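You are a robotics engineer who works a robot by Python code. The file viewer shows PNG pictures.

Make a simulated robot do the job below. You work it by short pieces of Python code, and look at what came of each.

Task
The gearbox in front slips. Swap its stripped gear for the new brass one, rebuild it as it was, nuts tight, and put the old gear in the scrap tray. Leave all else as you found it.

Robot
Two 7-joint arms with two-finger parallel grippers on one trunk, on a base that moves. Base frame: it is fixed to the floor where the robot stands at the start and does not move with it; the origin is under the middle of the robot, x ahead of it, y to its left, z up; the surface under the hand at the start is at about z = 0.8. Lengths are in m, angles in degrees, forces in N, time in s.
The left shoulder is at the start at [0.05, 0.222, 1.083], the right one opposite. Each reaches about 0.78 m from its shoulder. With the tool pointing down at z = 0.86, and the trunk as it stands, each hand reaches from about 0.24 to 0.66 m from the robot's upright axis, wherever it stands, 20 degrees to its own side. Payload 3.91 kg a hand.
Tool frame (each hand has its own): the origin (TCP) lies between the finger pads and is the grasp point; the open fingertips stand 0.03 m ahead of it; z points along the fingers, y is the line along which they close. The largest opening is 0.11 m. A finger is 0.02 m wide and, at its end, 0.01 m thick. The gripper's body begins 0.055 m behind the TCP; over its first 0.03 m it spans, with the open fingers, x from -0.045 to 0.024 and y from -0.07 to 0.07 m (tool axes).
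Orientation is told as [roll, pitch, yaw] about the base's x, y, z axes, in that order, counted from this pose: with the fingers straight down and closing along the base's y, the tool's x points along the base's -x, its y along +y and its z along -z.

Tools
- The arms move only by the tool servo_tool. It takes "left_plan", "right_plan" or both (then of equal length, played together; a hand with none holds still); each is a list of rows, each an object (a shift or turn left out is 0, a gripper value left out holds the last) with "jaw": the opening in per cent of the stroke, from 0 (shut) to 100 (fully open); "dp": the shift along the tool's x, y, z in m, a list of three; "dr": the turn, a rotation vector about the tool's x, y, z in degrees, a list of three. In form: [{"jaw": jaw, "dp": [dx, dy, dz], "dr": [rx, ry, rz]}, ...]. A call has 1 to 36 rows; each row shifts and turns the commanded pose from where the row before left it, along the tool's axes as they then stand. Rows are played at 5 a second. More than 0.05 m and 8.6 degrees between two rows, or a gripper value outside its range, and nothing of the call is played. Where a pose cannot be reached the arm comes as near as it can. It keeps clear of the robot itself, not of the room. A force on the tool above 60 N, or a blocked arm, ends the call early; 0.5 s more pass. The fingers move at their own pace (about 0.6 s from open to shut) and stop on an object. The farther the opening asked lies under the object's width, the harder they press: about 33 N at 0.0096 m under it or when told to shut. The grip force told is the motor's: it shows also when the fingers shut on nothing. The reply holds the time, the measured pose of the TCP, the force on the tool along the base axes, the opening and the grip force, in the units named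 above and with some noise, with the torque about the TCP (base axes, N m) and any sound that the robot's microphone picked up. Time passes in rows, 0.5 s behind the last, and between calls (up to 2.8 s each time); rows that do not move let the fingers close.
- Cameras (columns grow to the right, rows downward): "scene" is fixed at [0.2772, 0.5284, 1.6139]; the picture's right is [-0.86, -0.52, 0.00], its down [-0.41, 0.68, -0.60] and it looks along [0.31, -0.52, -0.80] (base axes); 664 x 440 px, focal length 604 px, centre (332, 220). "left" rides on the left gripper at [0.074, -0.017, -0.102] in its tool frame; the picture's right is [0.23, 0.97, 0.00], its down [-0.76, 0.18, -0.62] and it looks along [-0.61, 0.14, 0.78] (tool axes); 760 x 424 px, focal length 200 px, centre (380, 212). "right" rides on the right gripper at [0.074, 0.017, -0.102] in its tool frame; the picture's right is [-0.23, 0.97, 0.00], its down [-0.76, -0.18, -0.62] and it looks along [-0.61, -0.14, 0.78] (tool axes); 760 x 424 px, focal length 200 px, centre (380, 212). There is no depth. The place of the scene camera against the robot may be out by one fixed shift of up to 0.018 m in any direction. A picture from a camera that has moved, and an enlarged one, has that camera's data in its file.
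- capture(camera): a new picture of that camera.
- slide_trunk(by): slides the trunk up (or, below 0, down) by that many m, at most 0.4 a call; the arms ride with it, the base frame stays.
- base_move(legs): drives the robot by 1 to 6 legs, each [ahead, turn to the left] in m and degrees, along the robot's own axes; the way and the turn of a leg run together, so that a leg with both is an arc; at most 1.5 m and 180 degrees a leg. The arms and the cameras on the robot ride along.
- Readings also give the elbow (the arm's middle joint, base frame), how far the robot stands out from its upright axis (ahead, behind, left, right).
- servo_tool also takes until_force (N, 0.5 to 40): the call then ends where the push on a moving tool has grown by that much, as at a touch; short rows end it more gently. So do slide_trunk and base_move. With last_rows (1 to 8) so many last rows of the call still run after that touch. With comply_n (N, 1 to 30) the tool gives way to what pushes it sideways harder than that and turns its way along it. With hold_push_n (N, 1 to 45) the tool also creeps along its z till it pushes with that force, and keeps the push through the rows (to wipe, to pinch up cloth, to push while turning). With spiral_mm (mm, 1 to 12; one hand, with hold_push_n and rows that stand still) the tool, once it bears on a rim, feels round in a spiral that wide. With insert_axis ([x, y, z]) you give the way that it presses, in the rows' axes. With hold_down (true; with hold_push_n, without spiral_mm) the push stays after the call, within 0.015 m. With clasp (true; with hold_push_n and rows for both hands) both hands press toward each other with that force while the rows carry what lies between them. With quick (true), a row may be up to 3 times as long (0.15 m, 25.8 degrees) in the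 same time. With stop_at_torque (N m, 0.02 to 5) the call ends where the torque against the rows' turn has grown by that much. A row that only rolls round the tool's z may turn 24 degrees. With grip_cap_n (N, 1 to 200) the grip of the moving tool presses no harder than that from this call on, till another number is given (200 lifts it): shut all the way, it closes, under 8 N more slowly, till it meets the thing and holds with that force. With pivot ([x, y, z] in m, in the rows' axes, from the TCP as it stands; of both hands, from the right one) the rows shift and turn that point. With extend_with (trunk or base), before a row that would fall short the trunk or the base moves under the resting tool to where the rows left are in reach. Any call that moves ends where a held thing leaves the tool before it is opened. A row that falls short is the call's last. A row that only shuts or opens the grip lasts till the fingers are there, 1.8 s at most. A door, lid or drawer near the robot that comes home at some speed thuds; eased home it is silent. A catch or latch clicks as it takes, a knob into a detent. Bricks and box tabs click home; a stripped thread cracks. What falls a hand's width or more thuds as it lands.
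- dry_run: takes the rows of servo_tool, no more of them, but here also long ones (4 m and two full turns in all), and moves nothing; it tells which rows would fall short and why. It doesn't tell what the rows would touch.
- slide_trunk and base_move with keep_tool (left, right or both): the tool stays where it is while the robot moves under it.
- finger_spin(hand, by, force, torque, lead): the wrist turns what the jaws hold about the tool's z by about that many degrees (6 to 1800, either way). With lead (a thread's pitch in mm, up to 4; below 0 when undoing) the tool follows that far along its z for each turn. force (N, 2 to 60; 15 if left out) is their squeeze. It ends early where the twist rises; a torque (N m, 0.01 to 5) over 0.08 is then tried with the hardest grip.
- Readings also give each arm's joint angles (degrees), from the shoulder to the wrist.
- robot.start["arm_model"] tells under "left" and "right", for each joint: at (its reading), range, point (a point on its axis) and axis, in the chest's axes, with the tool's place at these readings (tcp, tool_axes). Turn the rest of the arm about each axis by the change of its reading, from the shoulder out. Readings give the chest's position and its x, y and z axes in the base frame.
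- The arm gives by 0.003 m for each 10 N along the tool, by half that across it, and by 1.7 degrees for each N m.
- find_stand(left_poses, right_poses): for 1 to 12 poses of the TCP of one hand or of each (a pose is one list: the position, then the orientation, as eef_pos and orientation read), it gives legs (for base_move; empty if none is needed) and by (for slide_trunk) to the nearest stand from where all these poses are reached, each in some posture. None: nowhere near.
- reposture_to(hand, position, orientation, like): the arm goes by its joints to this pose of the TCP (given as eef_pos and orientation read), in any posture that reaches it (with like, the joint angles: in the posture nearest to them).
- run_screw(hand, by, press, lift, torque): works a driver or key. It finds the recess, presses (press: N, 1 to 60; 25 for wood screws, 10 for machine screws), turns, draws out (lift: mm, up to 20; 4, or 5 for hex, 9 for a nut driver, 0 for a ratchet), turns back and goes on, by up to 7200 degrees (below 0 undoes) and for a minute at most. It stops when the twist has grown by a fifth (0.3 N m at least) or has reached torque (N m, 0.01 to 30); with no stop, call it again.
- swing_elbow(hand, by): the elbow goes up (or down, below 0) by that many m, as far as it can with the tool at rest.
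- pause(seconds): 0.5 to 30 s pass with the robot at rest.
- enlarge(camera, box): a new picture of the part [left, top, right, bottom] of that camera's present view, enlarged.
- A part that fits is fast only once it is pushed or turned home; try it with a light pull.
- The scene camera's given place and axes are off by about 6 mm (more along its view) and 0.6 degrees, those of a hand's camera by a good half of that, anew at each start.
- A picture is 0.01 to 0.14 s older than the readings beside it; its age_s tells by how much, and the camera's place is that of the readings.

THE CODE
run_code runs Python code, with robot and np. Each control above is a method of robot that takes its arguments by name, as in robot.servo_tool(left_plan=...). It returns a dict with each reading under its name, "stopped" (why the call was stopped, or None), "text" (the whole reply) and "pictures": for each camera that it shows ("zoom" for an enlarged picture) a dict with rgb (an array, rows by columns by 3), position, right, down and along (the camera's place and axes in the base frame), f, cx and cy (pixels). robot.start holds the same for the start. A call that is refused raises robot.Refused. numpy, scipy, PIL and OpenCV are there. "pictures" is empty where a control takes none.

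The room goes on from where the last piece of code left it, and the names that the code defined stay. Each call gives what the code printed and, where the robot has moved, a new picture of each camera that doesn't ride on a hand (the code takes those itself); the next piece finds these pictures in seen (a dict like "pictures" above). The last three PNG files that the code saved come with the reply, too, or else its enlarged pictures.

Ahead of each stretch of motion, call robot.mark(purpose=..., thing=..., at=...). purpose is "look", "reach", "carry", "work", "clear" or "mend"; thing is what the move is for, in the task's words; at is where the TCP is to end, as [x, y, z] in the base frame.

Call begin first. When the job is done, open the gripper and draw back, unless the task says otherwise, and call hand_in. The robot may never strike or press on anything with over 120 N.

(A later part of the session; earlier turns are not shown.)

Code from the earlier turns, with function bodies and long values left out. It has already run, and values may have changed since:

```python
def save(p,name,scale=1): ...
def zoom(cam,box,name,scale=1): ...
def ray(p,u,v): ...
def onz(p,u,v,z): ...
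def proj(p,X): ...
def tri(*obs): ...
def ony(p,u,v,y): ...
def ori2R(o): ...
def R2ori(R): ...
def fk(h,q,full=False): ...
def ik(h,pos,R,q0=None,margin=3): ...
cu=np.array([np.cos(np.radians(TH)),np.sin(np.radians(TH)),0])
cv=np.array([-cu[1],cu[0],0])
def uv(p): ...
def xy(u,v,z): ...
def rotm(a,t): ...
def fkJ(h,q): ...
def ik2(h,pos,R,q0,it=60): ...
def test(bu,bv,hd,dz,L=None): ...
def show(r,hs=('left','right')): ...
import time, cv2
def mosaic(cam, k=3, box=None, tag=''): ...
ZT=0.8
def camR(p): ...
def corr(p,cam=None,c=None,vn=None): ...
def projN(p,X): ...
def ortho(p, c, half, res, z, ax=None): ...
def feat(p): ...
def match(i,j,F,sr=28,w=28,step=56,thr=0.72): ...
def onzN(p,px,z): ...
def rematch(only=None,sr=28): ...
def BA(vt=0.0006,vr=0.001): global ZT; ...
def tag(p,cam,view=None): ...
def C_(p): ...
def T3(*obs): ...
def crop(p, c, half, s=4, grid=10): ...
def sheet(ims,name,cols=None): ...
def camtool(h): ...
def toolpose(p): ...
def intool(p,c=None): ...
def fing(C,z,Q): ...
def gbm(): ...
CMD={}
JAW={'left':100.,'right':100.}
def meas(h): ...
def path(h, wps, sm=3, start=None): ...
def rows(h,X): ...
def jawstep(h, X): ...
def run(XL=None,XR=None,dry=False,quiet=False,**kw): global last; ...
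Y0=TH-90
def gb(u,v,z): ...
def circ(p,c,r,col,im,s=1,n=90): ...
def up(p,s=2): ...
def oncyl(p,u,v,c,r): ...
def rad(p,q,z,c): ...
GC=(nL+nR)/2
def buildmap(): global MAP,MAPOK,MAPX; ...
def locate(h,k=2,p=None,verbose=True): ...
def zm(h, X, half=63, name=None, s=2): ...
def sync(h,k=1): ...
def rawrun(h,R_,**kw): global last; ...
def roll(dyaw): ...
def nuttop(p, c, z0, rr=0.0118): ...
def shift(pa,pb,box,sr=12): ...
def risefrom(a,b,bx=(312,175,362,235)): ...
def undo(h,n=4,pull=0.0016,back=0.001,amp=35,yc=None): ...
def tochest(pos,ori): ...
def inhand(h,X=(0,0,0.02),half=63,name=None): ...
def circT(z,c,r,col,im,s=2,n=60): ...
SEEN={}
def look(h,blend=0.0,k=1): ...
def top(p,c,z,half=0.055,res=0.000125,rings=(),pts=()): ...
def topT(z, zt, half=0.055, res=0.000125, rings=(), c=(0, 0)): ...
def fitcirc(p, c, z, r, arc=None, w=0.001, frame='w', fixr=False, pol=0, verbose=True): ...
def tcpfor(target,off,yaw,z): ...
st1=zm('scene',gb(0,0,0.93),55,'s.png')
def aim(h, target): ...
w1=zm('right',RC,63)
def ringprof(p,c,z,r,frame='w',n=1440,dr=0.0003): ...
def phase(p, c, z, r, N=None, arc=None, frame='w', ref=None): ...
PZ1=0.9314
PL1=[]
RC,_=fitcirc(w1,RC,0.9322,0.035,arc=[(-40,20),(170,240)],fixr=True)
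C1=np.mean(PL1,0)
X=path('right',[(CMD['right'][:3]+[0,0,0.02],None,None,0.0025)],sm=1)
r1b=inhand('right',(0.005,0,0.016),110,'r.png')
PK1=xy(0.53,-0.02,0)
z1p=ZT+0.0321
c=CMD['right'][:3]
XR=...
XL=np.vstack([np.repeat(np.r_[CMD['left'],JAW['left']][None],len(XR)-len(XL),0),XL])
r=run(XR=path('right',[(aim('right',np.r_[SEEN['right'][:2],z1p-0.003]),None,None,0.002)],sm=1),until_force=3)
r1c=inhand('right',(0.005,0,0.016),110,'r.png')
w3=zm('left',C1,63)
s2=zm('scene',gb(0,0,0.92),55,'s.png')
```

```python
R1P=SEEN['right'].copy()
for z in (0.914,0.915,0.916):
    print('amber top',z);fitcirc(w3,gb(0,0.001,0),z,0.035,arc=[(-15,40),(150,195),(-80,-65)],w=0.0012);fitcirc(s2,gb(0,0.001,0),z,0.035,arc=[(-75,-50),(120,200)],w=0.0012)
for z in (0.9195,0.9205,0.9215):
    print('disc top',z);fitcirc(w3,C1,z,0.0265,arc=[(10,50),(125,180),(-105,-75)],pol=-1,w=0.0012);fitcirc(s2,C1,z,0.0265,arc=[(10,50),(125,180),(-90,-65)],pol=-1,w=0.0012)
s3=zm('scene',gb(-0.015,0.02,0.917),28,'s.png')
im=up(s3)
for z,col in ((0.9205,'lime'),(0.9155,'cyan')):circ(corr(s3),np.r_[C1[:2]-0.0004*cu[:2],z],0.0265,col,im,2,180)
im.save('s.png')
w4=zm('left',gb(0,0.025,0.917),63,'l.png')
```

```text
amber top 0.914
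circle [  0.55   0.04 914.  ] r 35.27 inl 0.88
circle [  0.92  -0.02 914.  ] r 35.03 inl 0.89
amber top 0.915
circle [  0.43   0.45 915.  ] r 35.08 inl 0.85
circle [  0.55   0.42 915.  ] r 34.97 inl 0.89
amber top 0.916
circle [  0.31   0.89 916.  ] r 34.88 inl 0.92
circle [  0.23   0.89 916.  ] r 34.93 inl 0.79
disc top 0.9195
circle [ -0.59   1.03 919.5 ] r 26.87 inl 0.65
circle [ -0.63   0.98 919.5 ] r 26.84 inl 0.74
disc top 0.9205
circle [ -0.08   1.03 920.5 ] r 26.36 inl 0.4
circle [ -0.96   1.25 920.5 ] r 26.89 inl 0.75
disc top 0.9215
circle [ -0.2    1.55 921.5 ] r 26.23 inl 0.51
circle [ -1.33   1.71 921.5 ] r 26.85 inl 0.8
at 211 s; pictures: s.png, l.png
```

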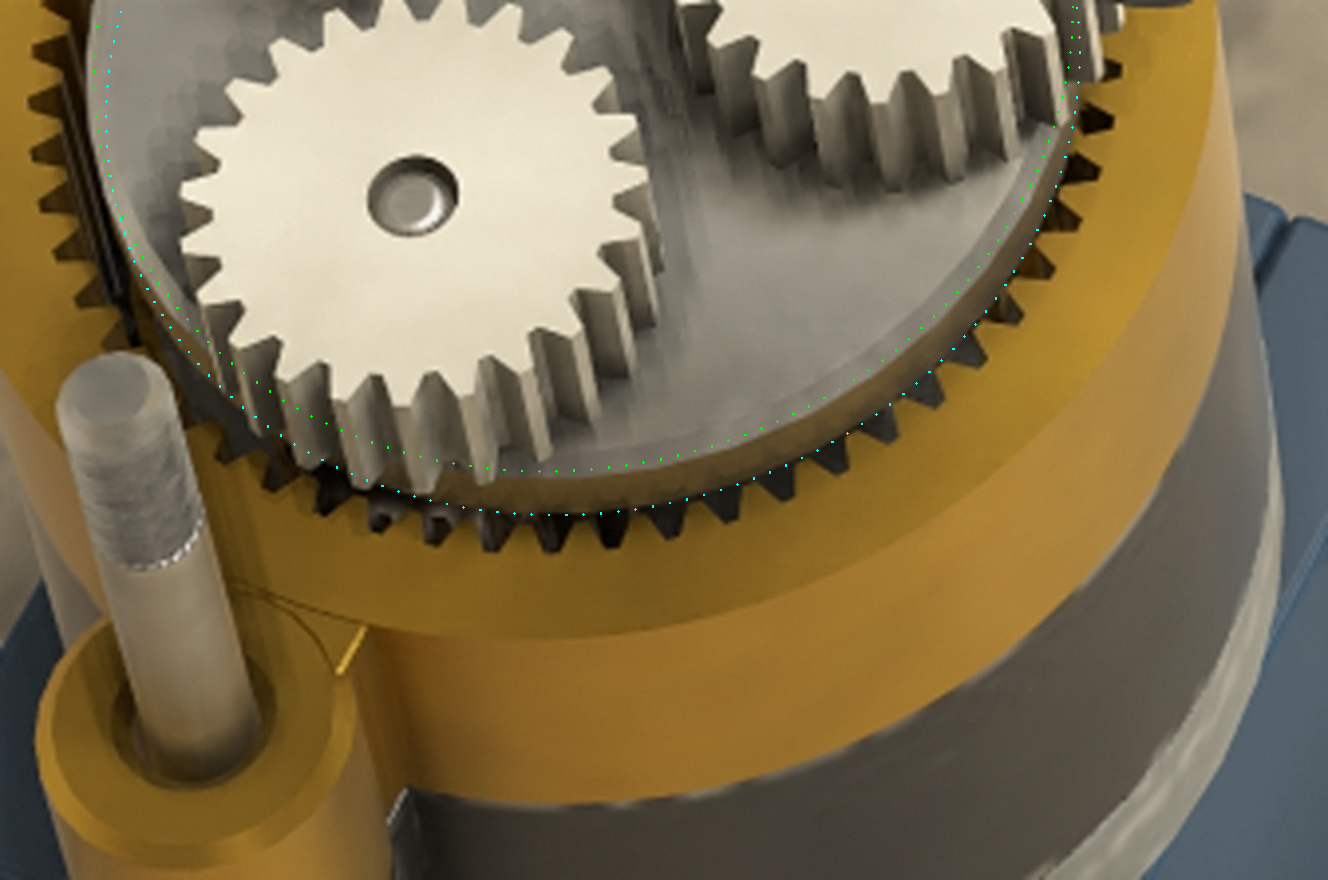

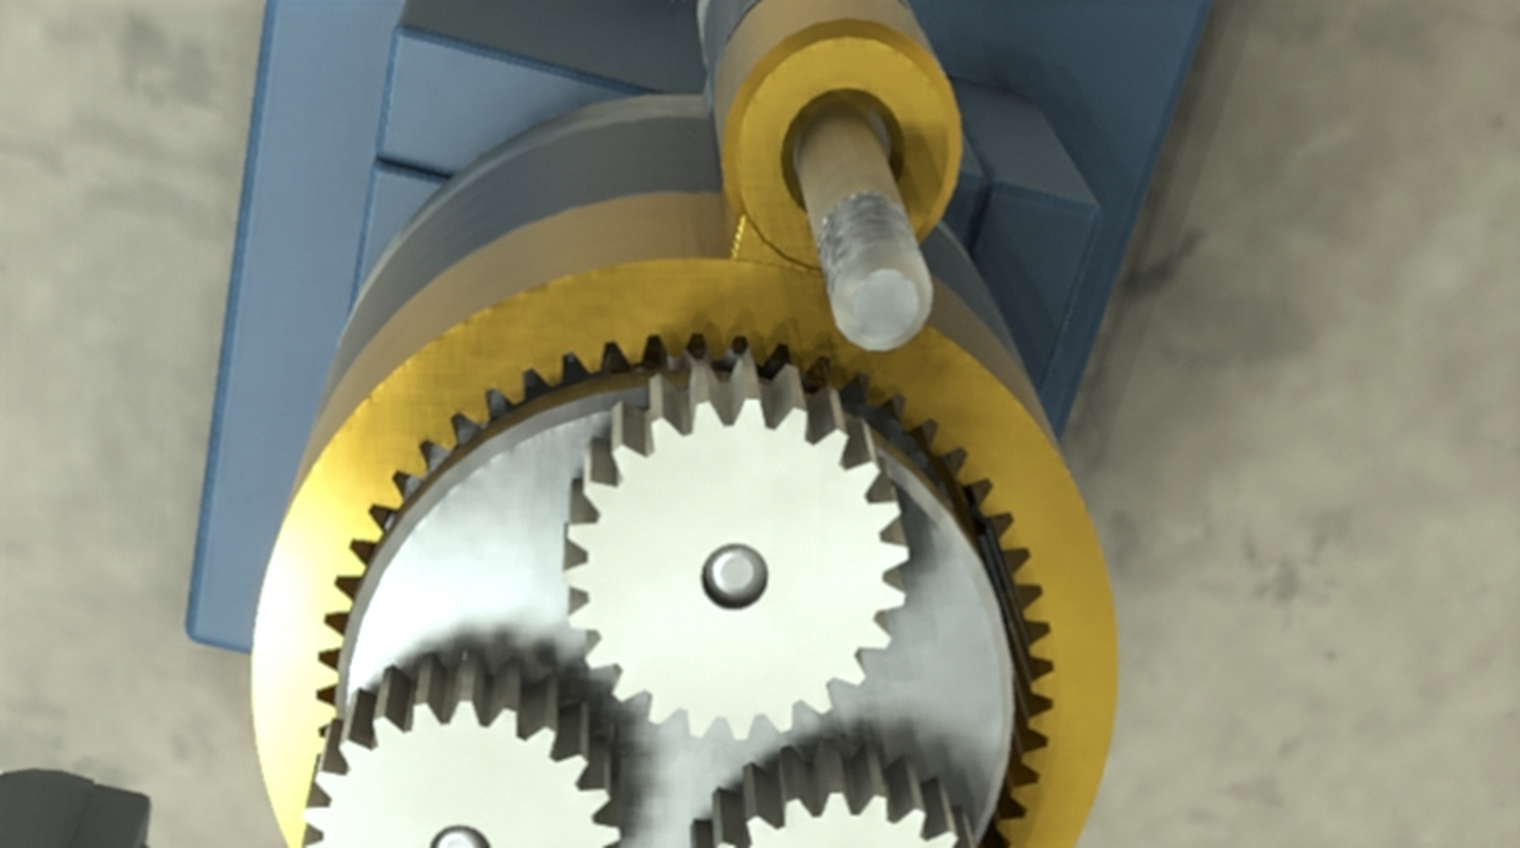

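```python
C1=gb(-0.0006,0.0010,0.9205)
robot.mark(purpose='clear',thing='white ring',at=[float(PK1[0]),float(PK1[1]),0.93])
r=rawrun('right',[{'jaw':74}]);assert not r['stopped'];look('right')
r1d=inhand('right',(0.005,0,0.016),110);print('ring after release',shift(r1c,r1d,(280,20,390,90),15));R1P=SEEN['right'].copy()
G1=C1-0.003*cv
robot.mark(purpose='reach',thing='top carrier',at=[float(G1[0]),float(G1[1]),0.946])
XR=path('right',[(PK1+[0,0,0.87],None,None,0.015),(xy(0.54,-0.05,0.95),None,None,0.02)])
XL=path('left',[(aim('left',np.r_[G1[:2],0.97]),Y0,59,0.012),(aim('left',np.r_[G1[:2],0.9505]),None,None,0.006)],sm=2)
r=run(XL=XL,XR=XR);assert not r['stopped'];look('left')
r=run(XL=path('left',[(aim('left',np.r_[G1[:2],0.9461]),None,None,0.0012)],sm=1),until_force=4);look('left',1.0 if r['stopped'] else 0)
s_=zm('scene',gb(-0.01,0,0.92),40,'s.png');ca=inhand('left',(0.005,0,0.02),90,'l.png')
```

```text
right 1 rows None F [-0.4, -0.6, -0.6] mean [0.21, -0.32, 0.18] T [0.02, 0.0, 0.01] gap 0.081 0.0 ori [0.2, -0.3, -82.4] ['time_s: 211.7']
right seen uvz [ 0.5298 -0.0203  0.8315] ori [  0.13  -0.19 -82.4 ] tip(gb) mm [ -53.3 -182.   806.5] n 63 sd [0.11 0.09 0.06] -CMD mm [0.  0.1 0. ]
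ring after release [-0.01 -1.62  0.99]
left uvz [0.583  0.1603 0.9491] ori [  0.02  -0.15 -82.41] err mm [-0.5  1.6 -1.4] F [0.0, 0.0, -0.2] T [0.0, -0.03, 0.02] gap 0.0645 0.1 q [91.8, 32.0, -87.9, 113.5, 92.7, -92.0, -15.5]
right uvz [ 0.5409 -0.0514  0.9503] ori [  0.22  -0.22 -82.31] err mm [ 0.9 -1.4  0.3] F [-0.4, -0.4, 0.0] T [0.03, -0.01, 0.03] gap 0.0809 0.0 q [102.2, 42.3, -98.1, 131.6, -83.2, 84.5, 5.5]
9 rows None ['time_s: 213.9', "left joints allow a turn about the tool's z of: [150.0, -190.0]", "right joints allow a turn about the tool's z of: [170.0, -170.0]"]
left seen uvz [0.5824 0.1607 0.9507] ori [ -0.06  -0.16 -82.37] tip(gb) mm [ -0.8  -1.1 925.7] n 281 sd [0.04 0.06 0.04] -CMD mm [-1.   2.   0.2]
left uvz [0.584  0.1573 0.9466] ori [ -0.01  -0.14 -82.33] err mm [ 0.3 -0.3  0.7] F [-0.2, 0.7, 0.5] T [0.01, 0.02, 0.02] gap 0.0645 0.1 q [91.4, 31.6, -88.1, 113.2, 92.2, -91.8, -15.4]
4 rows stopped in row 4 (left hand): the force on the tool changed by as much as was asked; the commanded pose now lies on the row's line, as far along as the tool got ['time_s: 215.5', "left joints allow a turn about the tool's z of: [150.0, -190.0]", "stopped in row 4 (left hand): the force on the tool changed by as much as was asked; the commanded pose now lies on the row's line, as far along as the tool got"]
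left seen uvz [0.5833 0.1588 0.9478] ori [ -0.03  -0.13 -82.39] tip(gb) mm [  0.1  -2.9 922.8] n 279 sd [0.04 0.06 0.04] -CMD mm [-0.7  1.5  1.2]
at 216 s; pictures: scene, s.png, l.png
```

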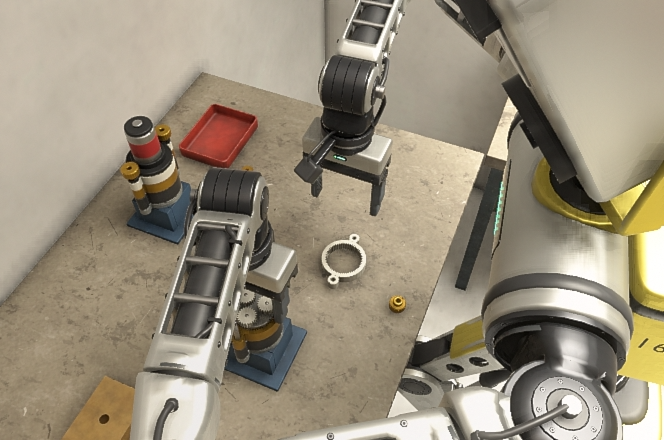

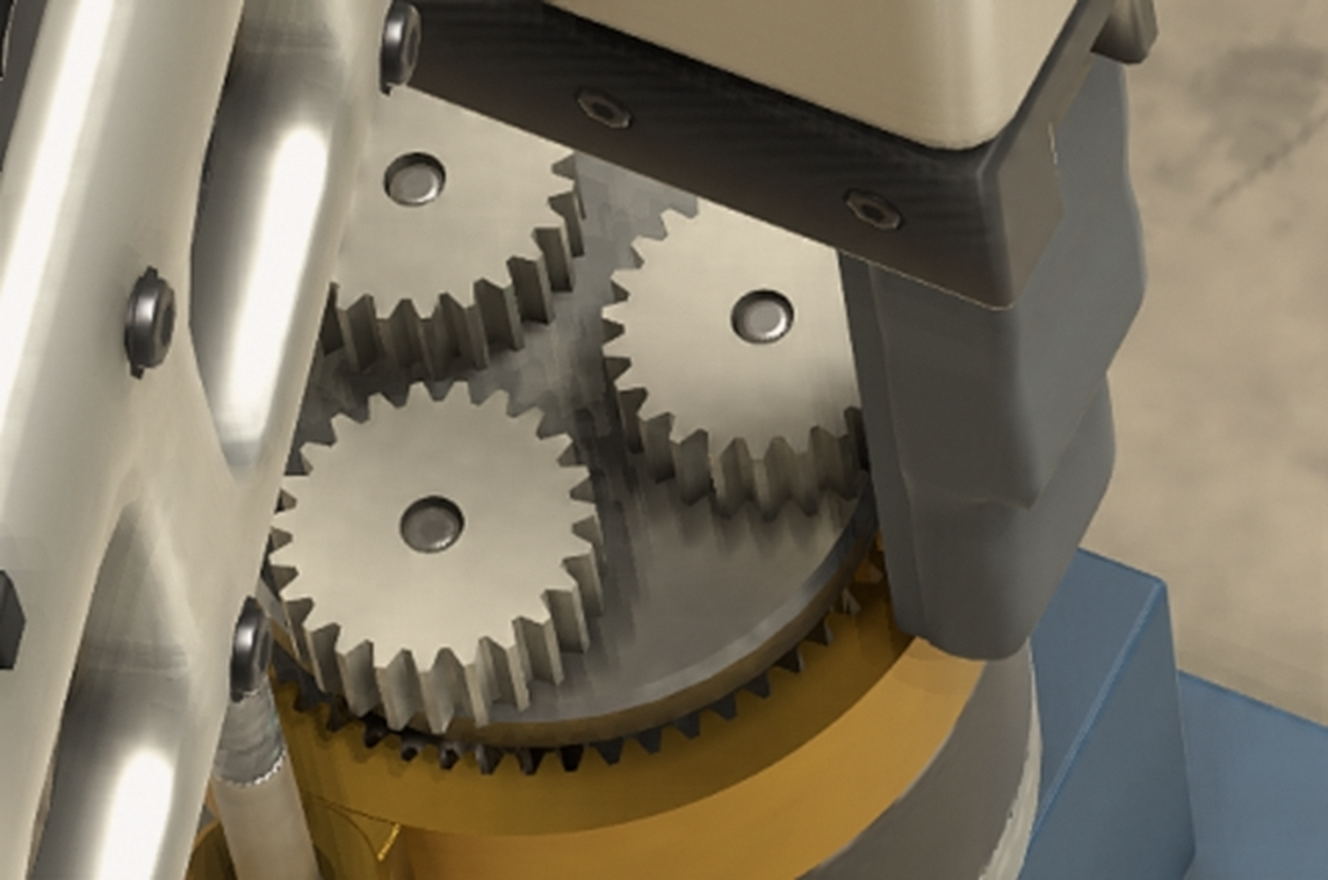

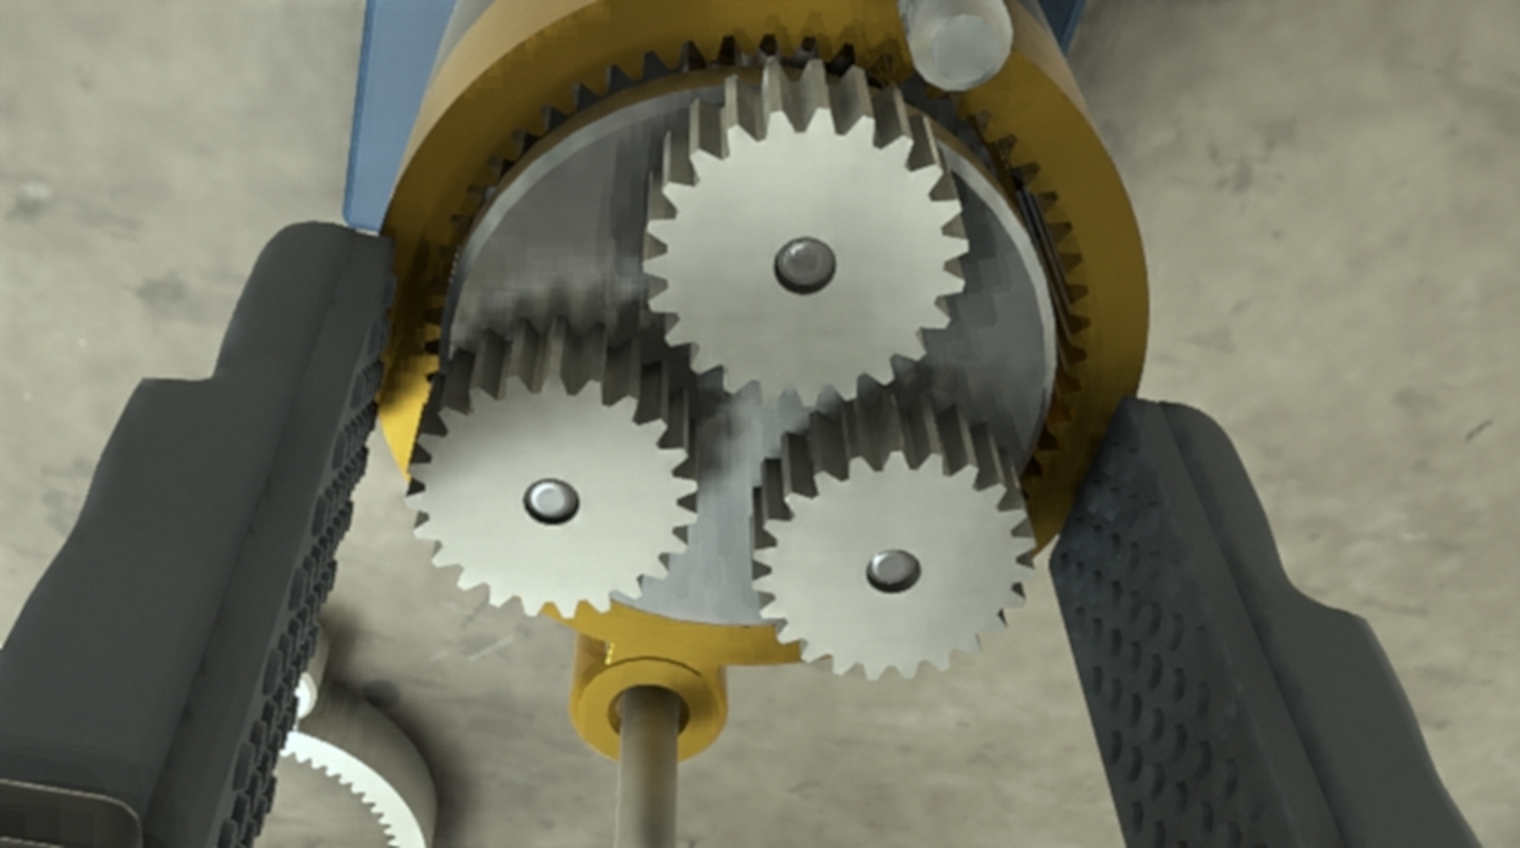

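```python
r=rawrun('left',[{'dp':[0,0,0.0003]},{'jaw':44.},{}]);assert not r['stopped'];CMD['left'][2]-=0.0003;C1G=look('left').copy()
cb=inhand('left',(0.005,0,0.02),90)
HOLD=xy(0.60,0.34,0)
robot.mark(purpose='carry',thing='top carrier',at=[float(HOLD[0]),float(HOLD[1]),0.85])
r=run(XL=path('left',[(CMD['left'][:3]+[0,0,0.005],None,None,0.00125)],sm=1),until_force=6);look('left',1.0 if r['stopped'] else 0)
cc=inhand('left',(0.005,0,0.02),90,'l.png');s_=zm('scene',gb(-0.01,0,0.92),40,'s.png')
for bx in ((375,105,430,160),(250,225,300,275),(420,260,470,310),(225,70,300,130)):print(shift(ca,cb,bx),shift(cb,cc,bx))
```

```text
left 3 rows None F [0.1, -0.7, 2.8] mean [-0.06, 0.39, 2.76] T [0.04, 0.03, 0.01] gap 0.0533 15.5 ori [0.0, -0.2, -82.3] ['time_s: 216.4']
left seen uvz [0.5824 0.1586 0.9477] ori [ -0.03  -0.09 -82.39] tip(gb) mm [ -0.9  -3.2 922.7] n 290 sd [0.04 0.06 0.04] -CMD mm [-0.9 -0.2  0.3]
left uvz [0.5826 0.158  0.9505] ori [ -0.09  -0.16 -82.3 ] err mm [-0.7 -0.8 -2. ] F [0.8, 0.7, -1.9] T [-0.02, -0.02, -0.04] gap 0.0533 15.4 q [91.7, 31.7, -87.8, 113.4, 92.7, -92.1, -15.2]
4 rows None ['time_s: 217.5', "left joints allow a turn about the tool's z of: [150.0, -190.0]"]
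left seen uvz [0.5823 0.1588 0.9508] ori [ -0.08  -0.16 -82.38] tip(gb) mm [ -1.   -3.  925.8] n 291 sd [0.04 0.06 0.04] -CMD mm [-1.1 -0.  -1.7]
[7.23 0.58 0.98] [ 0.01 -0.02  1.  ]
[6.47 0.51 0.91] [0.02 0.01 1.  ]
[6.4  0.34 0.97] [ 0.02 -0.    1.  ]
[6.08 0.98 0.99] [ 0.94 -1.99  0.96]
at 218 s; pictures: scene, l.png, s.png
```

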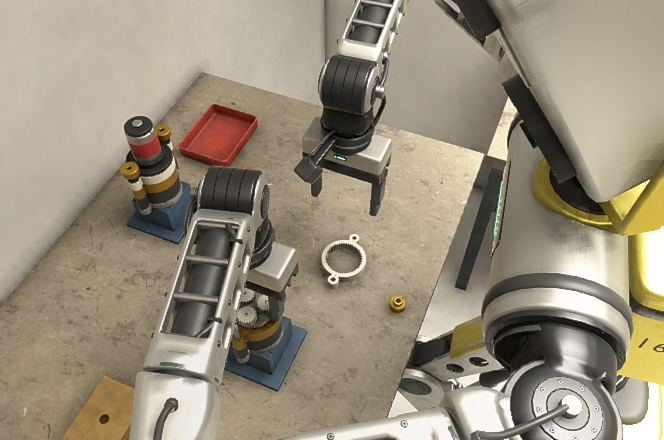

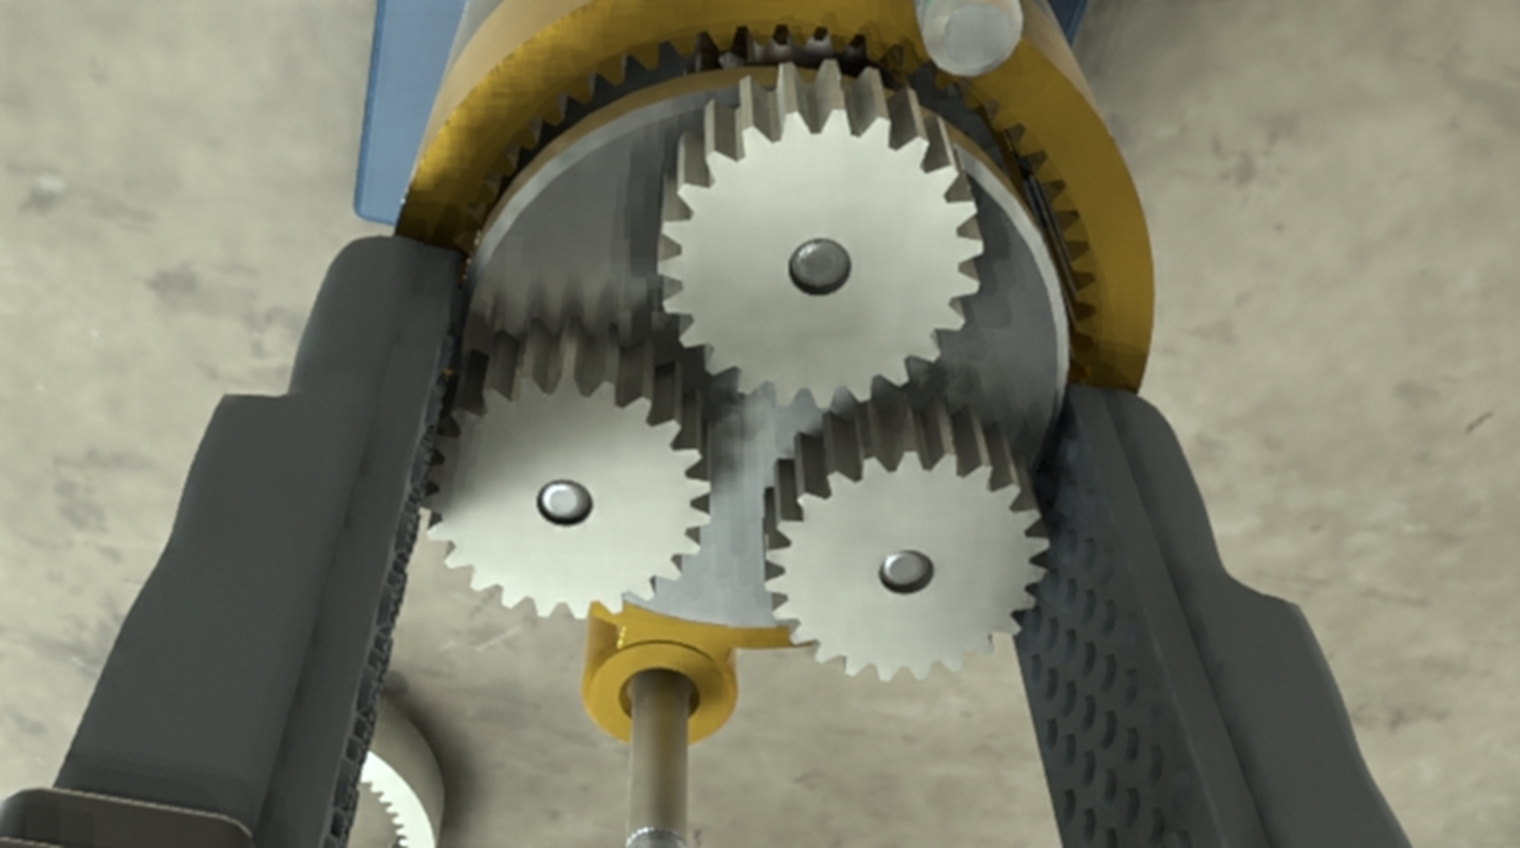

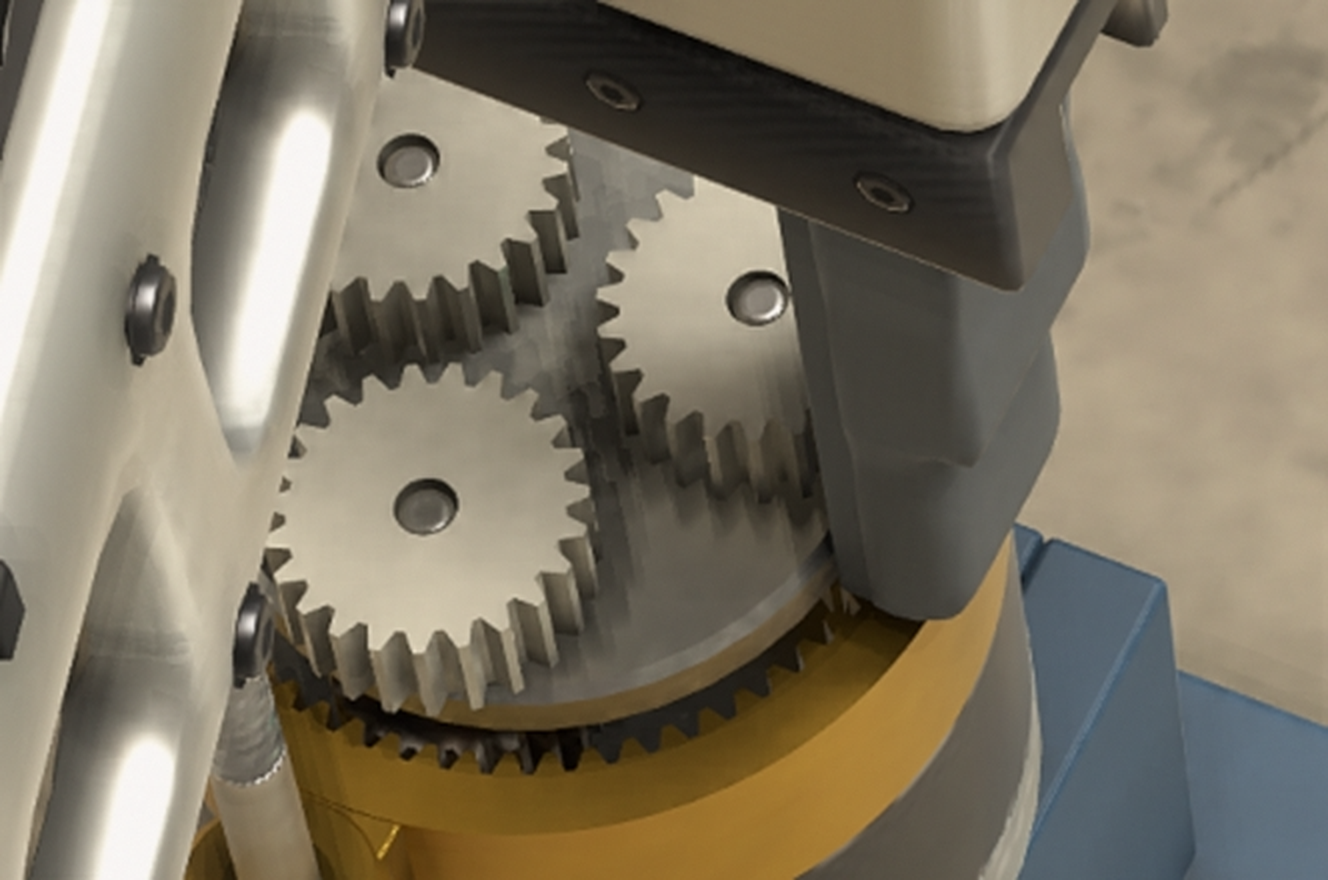

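```python
c=CMD['left'][:3]
r=run(XL=path('left',[(c+[0,0,0.014],None,None,0.0025),(c+[0,0,0.028],None,None,0.005)],sm=1),until_force=6);look('left',1.0 if r['stopped'] else 0)
cd=inhand('left',(0.005,0,0.02),90,'l.png');s_=zm('scene',gb(0,0,0.93),55,'s.png')
for bx in ((375,105,430,160),(250,225,300,275),(420,260,470,310)):print(shift(cc,cd,bx))
```

```text
left uvz [0.5837 0.1575 0.9781] ori [ -0.05  -0.14 -82.38] err mm [ 0.4 -1.3 -2.4] F [0.0, -0.3, -1.5] T [-0.02, -0.03, 0.01] gap 0.0533 15.9 q [94.4, 31.4, -85.2, 112.6, 96.3, -94.9, -15.5]
9 rows None ['time_s: 219.7', "left joints allow a turn about the tool's z of: [150.0, -190.0]"]
left seen uvz [0.5832 0.1592 0.9795] ori [ -0.04  -0.18 -82.38] tip(gb) mm [ -0.1  -2.6 954.5] n 320 sd [0.05 0.06 0.04] -CMD mm [-0.2  0.4 -0.9]
[-0.04 -0.03  0.99]
[-0.01  0.04  1.  ]
[0.03 0.01 1.  ]
at 220 s; pictures: scene, l.png, s.png
```

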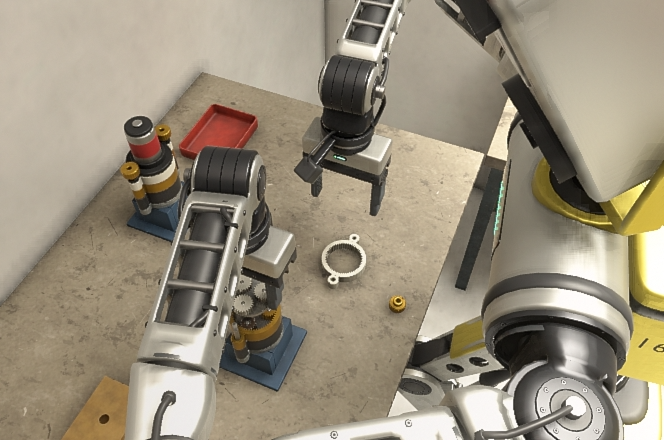

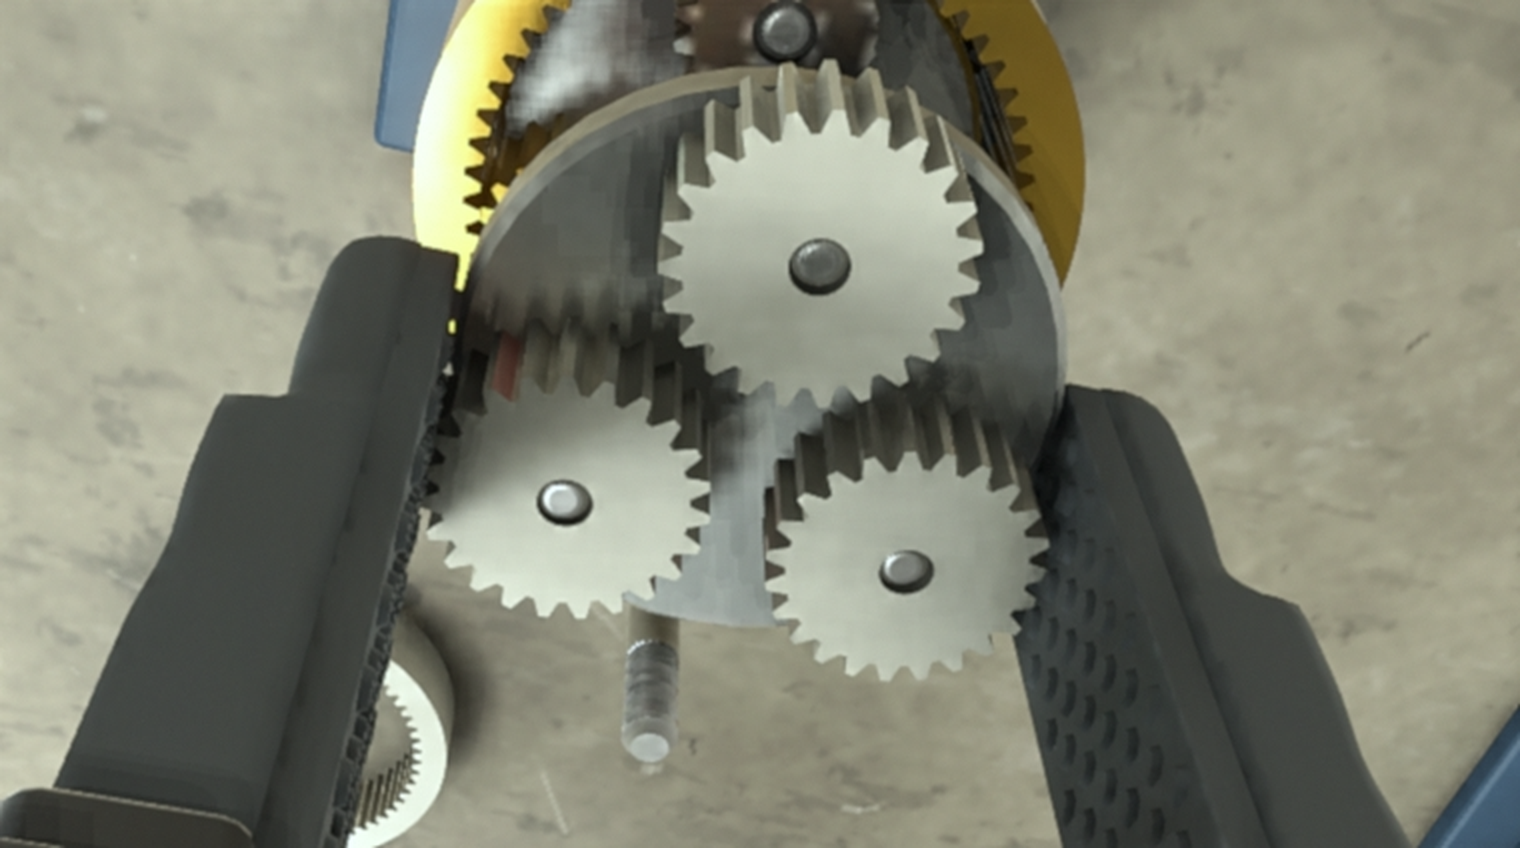

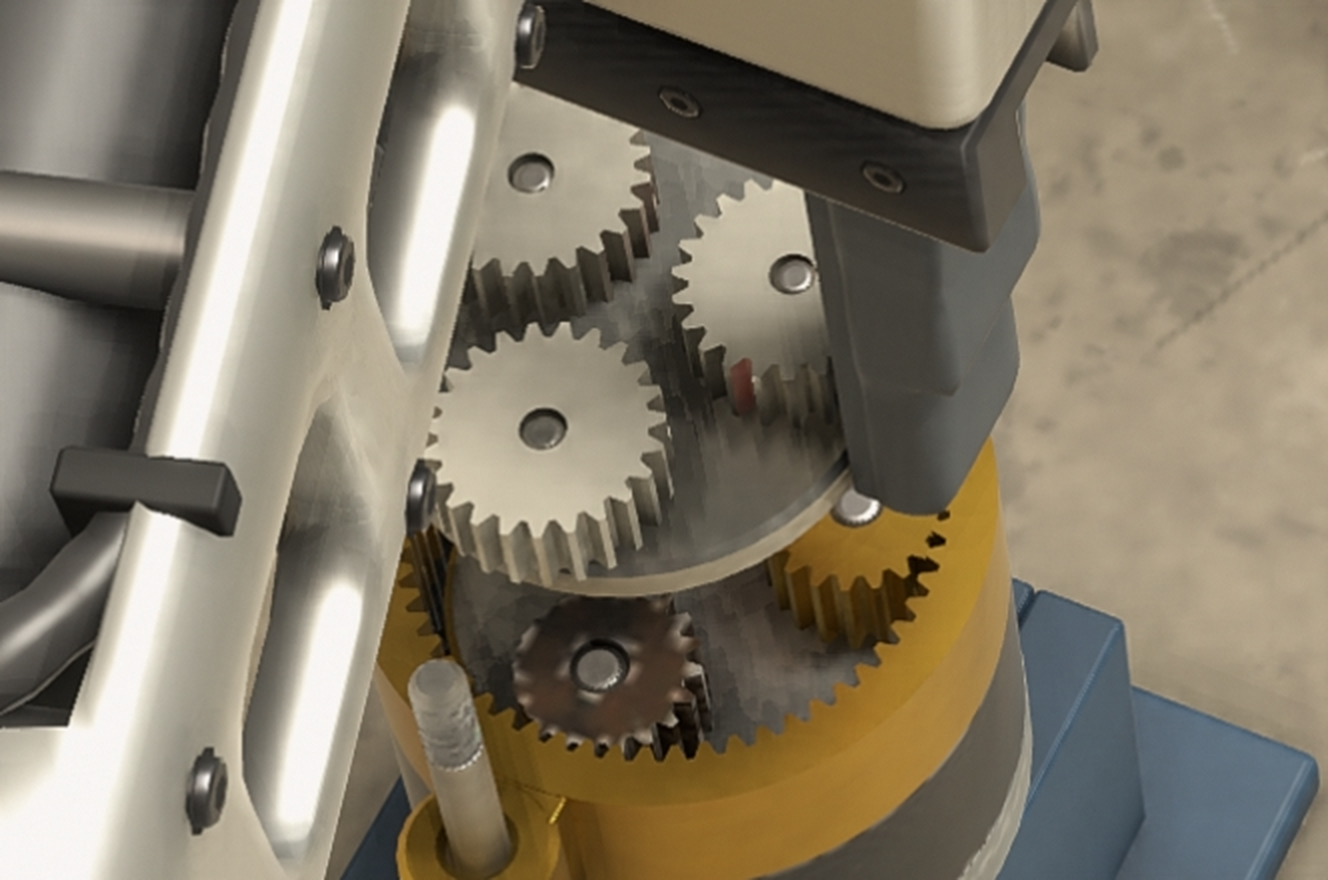

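```python
c=CMD['left'][:3];HOLD=xy(0.60,0.35,0.856)
robot.mark(purpose='carry',thing='top carrier',at=[float(a) for a in HOLD])
XL=path('left',[(np.r_[c[:2],1.018],None,None,0.01),(xy(0.59,0.26,1.018),None,None,0.016),(xy(0.60,0.345,0.93),None,None,0.018),(HOLD,None,None,0.014)],sm=4)
RC2=gb(0.0003,0.0007,0.9155)
XR=path('right',[(xy(0.56,0.06,1.01),Y0,76,0.025),(np.r_[RC2[:2],1.0],Y0,None,0.02)])
XR=np.vstack([np.repeat(np.r_[CMD['right'],JAW['right']][None],len(XL)-len(XR),0),XR])
print(len(XL),np.round([uv(a[:3])[1]-uv(b[:3])[1] for a,b in zip(XL,XR)],2),np.round(XL[:,2],3))
run(XL=XL,XR=XR,dry=True)
```

```text
26 [0.21 0.21 0.21 0.21 0.21 0.22 0.23 0.25 0.26 0.28 0.29 0.31 0.32 0.33
 0.33 0.32 0.31 0.3  0.29 0.27 0.26 0.24 0.22 0.21 0.19 0.19] [0.983 0.988 0.995 1.004 1.011 1.016 1.018 1.018 1.018 1.018 1.016 1.011
 1.004 0.992 0.98  0.968 0.955 0.943 0.93  0.917 0.903 0.89  0.876 0.866
 0.859 0.856]
26 rows: every row is in reach
at 220 s; pictures: scene
```

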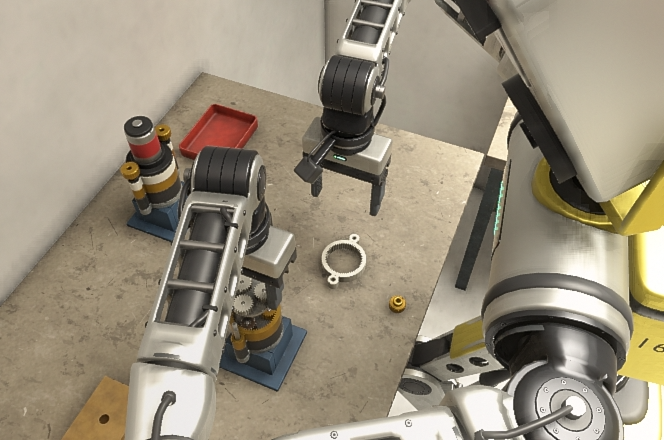

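```python
r=run(XL=XL,XR=XR);assert not r['stopped'];look('left');look('right')
ce=inhand('left',(0.005,0,0.02),90)
for bx in ((375,105,430,160),(250,225,300,275),(420,260,470,310)):print(shift(cc,ce,bx))
w5=zm('right',RC2+0.005*cv,70);top(w5,GC,0.915).save('t.png')
st2=zm('scene',gb(0,0,0.92),55,'s.png')
```

```text
left uvz [0.5989 0.3493 0.8536] ori [ -0.09  -0.03 -82.41] err mm [-1.1 -0.7 -2.4] F [0.2, 0.6, -1.8] T [-0.01, -0.01, 0.02] gap 0.0533 15.6 q [79.0, 60.1, -91.0, 108.6, 81.5, -81.6, -47.9]
right uvz [0.5837 0.1641 0.9999] ori [  0.05  -0.32 -82.34] err mm [ 0.1  1.7 -0.1] F [0.7, -0.4, -0.7] T [0.02, 0.01, 0.01] gap 0.0832 0.0 q [103.5, -0.3, -92.0, 86.4, -76.4, 89.2, 3.6]
26 rows None ['time_s: 225.3', "left joints allow a turn about the tool's z of: [120.0, -220.0]", "right joints allow a turn about the tool's z of: [200.0, -170.0]"]
left seen uvz [0.5989 0.3502 0.8551] ori [ -0.05  -0.14 -82.38] tip(gb) mm [ 15.7 188.4 830.1] n 107 sd [0.06 0.06 0.04] -CMD mm [-1.1  0.2 -0.9]
right seen uvz [0.5848 0.1645 0.9988] ori [ -0.01  -0.25 -82.41] tip(gb) mm [  1.6   2.7 973.8] n 236 sd [0.07 0.09 0.05] -CMD mm [ 1.3  2.2 -1.2]
[-0.13 -0.13  0.96]
[0.03 0.05 0.95]
[-0.02  0.05  0.97]
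at 225 s; pictures: scene, t.png, s.png
```

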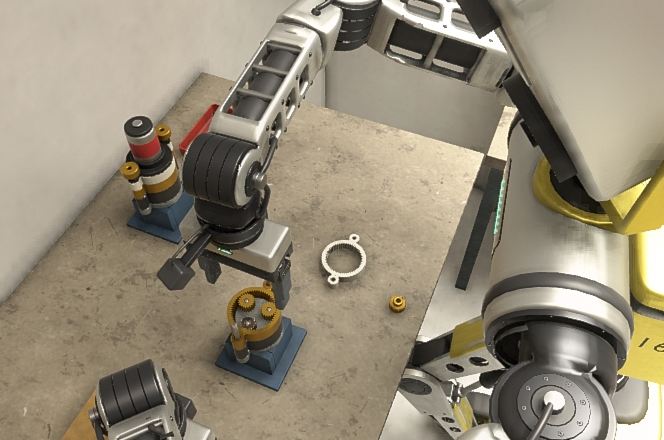

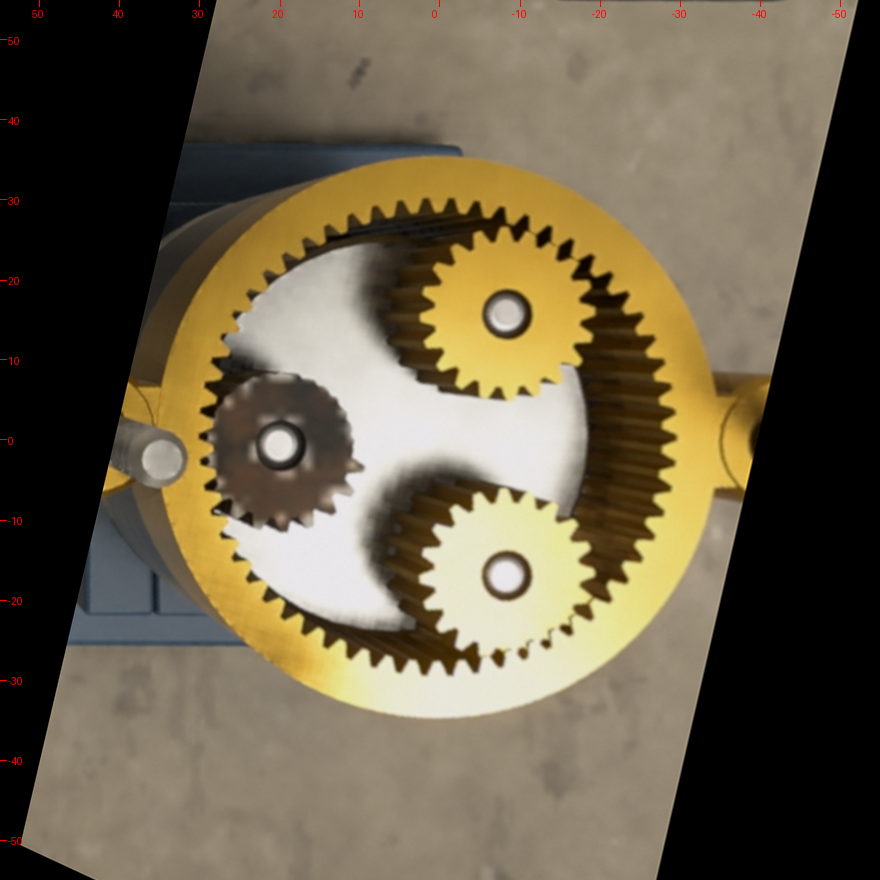

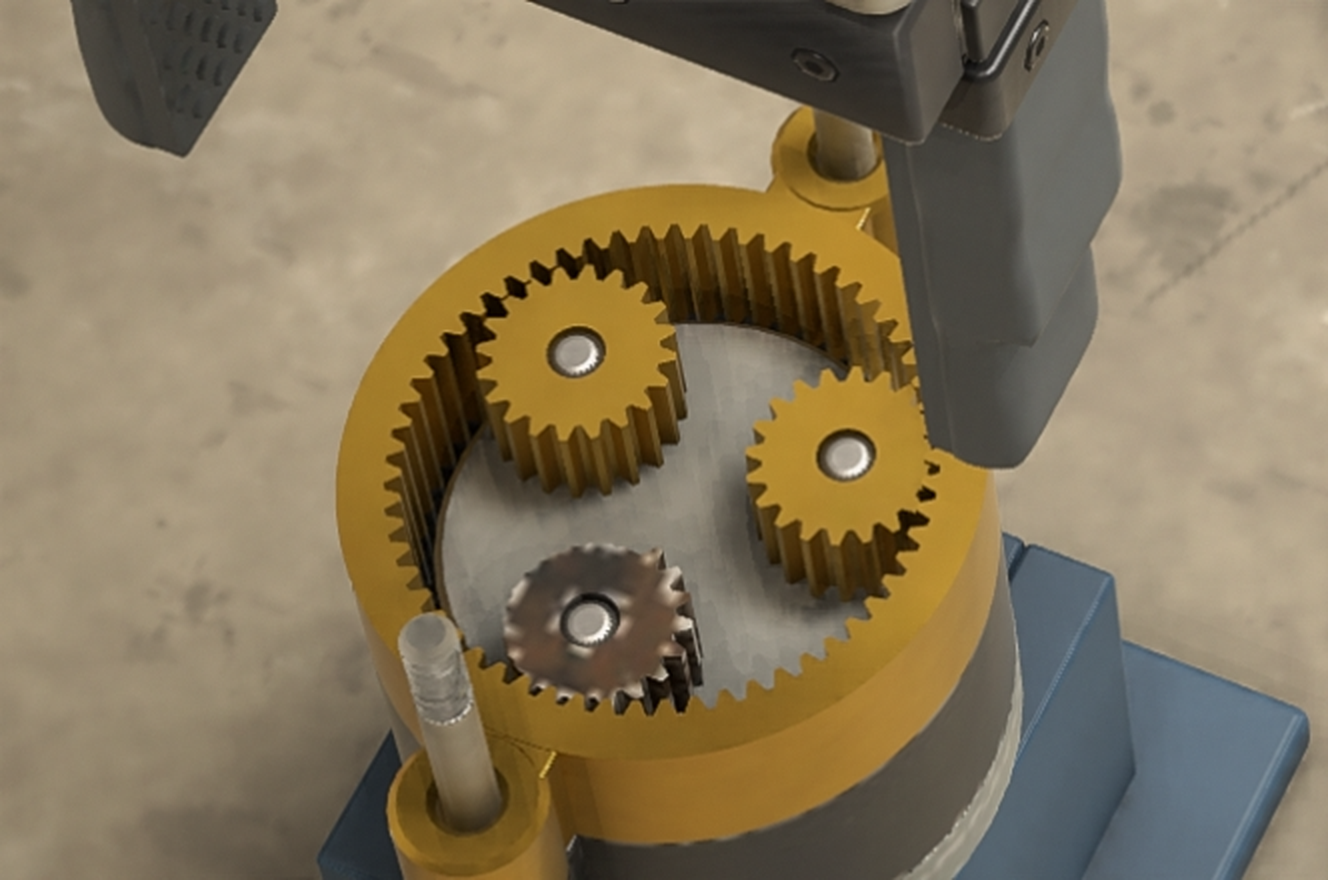

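```python
PZ2=0.9148;PL2=[]
for u0,v0 in ((-0.0007,0.0199),(-0.0169,-0.0083),(0.0158,-0.0083)):
    c,_=fitcirc(w5,gb(u0,v0,0),PZ2,0.0031,w=0.0005,pol=1);c2,_=fitcirc(st2,c,PZ2,0.0031,w=0.0006,pol=1)
    PL2.append(c);print('  phase',phase(w5,c,PZ2,0.01,N=20),phase(st2,c2,PZ2,0.01,N=20))
RC2,_=fitcirc(w5,RC2,0.9157,0.035,arc=[(-70,20),(170,250)],fixr=True);fitcirc(st2,RC2,0.9157,0.035,arc=[(-75,60)],fixr=True)
print('ring',phase(w5,RC2,0.9157,0.0286,ref=0.032),phase(st2,RC2,0.9157,0.0286,ref=0.032))
robot.mark(purpose='reach',thing='amber ring',at=[float(RC2[0]),float(RC2[1]),0.9305])
look('right',0.7)
X=path('right',[(np.r_[RC2[:2],0.95],Y0,None,0.015),(np.r_[RC2[:2],0.9305],None,None,0.007)],sm=2)
r=run(XR=X);assert not r['stopped'];look('right')
```

```text
circle [ -0.74  19.87 914.8 ] r 3.17 inl 0.94
circle [ -0.85  19.96 914.8 ] r 3.2 inl 0.73
  phase (20, np.float64(14.39), np.float64(1.0)) (20, np.float64(12.78), np.float64(0.4))
circle [-16.99  -8.44 914.8 ] r 3.11 inl 0.9
circle [-17.06  -8.31 914.8 ] r 3.23 inl 0.89
  phase (20, np.float64(2.45), np.float64(6.8)) (20, np.float64(2.31), np.float64(9.7))
circle [ 15.69  -8.48 914.8 ] r 3.12 inl 0.94
circle [ 15.64  -8.37 914.8 ] r 3.22 inl 0.91
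  phase (20, np.float64(1.99), np.float64(3.9)) (20, np.float64(2.11), np.float64(11.3))
circle [  0.39   0.59 915.7 ] r 35.0 inl 0.85
circle [  0.27   0.68 915.7 ] r 35.0 inl 0.81
ring (58, np.float64(6.0), np.float64(3.2)) (58, np.float64(6.07), np.float64(5.7))
right seen uvz [0.5848 0.1646 0.9988] ori [  0.    -0.27 -82.41] tip(gb) mm [  1.5   2.8 973.8] n 220 sd [0.08 0.1  0.05] -CMD mm [ 1.2  2.2 -1.2]
right uvz [0.5844 0.1605 0.932 ] ori [ -0.13   0.17 -81.9 ] err mm [ 0.8 -1.8  1.5] F [-0.3, -0.2, 0.5] T [0.0, -0.01, 0.01] gap 0.0832 0.1 q [98.2, 0.2, -98.6, 89.2, -81.5, 81.5, 4.5]
8 rows None ['time_s: 227.2', "right joints allow a turn about the tool's z of: [170.0, -170.0]"]
right seen uvz [0.5839 0.1616 0.93  ] ori [ -0.12   0.19 -81.94] tip(gb) mm [  0.6  -0.  905. ] n 154 sd [0.07 0.12 0.05] -CMD mm [ 0.2 -0.7 -0.5]
at 227 s; pictures: scene
```

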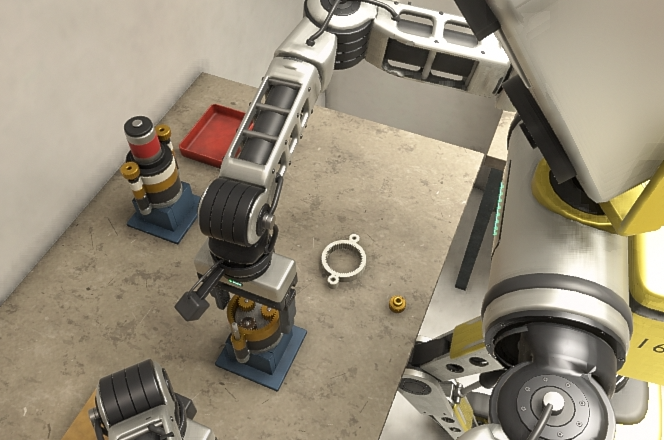

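```python
r=rawrun('right',[{'jaw':56.5},{}]);assert not r['stopped'];R2G=look('right').copy()
r2a=inhand('right',(0.008,0,0.014),120)
PK2=xy(0.66,-0.02,0);z2p=ZT+(R2G[2]-0.8962)
robot.mark(purpose='carry',thing='amber ring',at=[float(PK2[0]),float(PK2[1]),float(z2p)])
c=CMD['right'][:3]
X=path('right',[(c+[0,0,0.02]+0.0004*cv,None,None,0.003),(c+[0,0,0.036]+0.0008*cv,None,None,0.004)],sm=1)
r=run(XR=X,until_force=8);look('right',1.0 if r['stopped'] else 0)
r2b=inhand('right',(0.008,0,0.014),120,'r.png');s_=zm('scene',gb(0,0,0.92),55,'s.png')
```

```text
right 2 rows None F [0.7, -0.7, 1.5] mean [-0.28, 0.0, 0.09] T [-0.13, 0.1, -0.05] gap 0.0685 20.8 ori [0.0, 0.1, -82.0] ['time_s: 228.0']
right seen uvz [0.5838 0.1615 0.9305] ori [ -0.1    0.19 -81.94] tip(gb) mm [  0.5  -0.2 905.5] n 164 sd [0.07 0.11 0.05] -CMD mm [ 0.2 -0.8  0. ]
right uvz [0.5834 0.1619 0.9652] ori [ -0.28  -0.03 -81.67] err mm [-0.2 -1.2 -1.3] F [-1.7, -3.9, -3.6] T [-0.07, -0.01, 0.06] gap 0.0685 20.8 q [101.3, 0.2, -95.5, 88.3, -78.2, 85.2, 3.5]
11 rows None ['time_s: 230.5', "right joints allow a turn about the tool's z of: [190.0, -170.0]"]
right seen uvz [0.584  0.1618 0.9653] ori [ -0.26  -0.09 -81.8 ] tip(gb) mm [  0.7   0.1 940.3] n 193 sd [0.07 0.11 0.05] -CMD mm [ 0.4 -1.2 -1.2]
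at 231 s; pictures: scene, r.png, s.png
```

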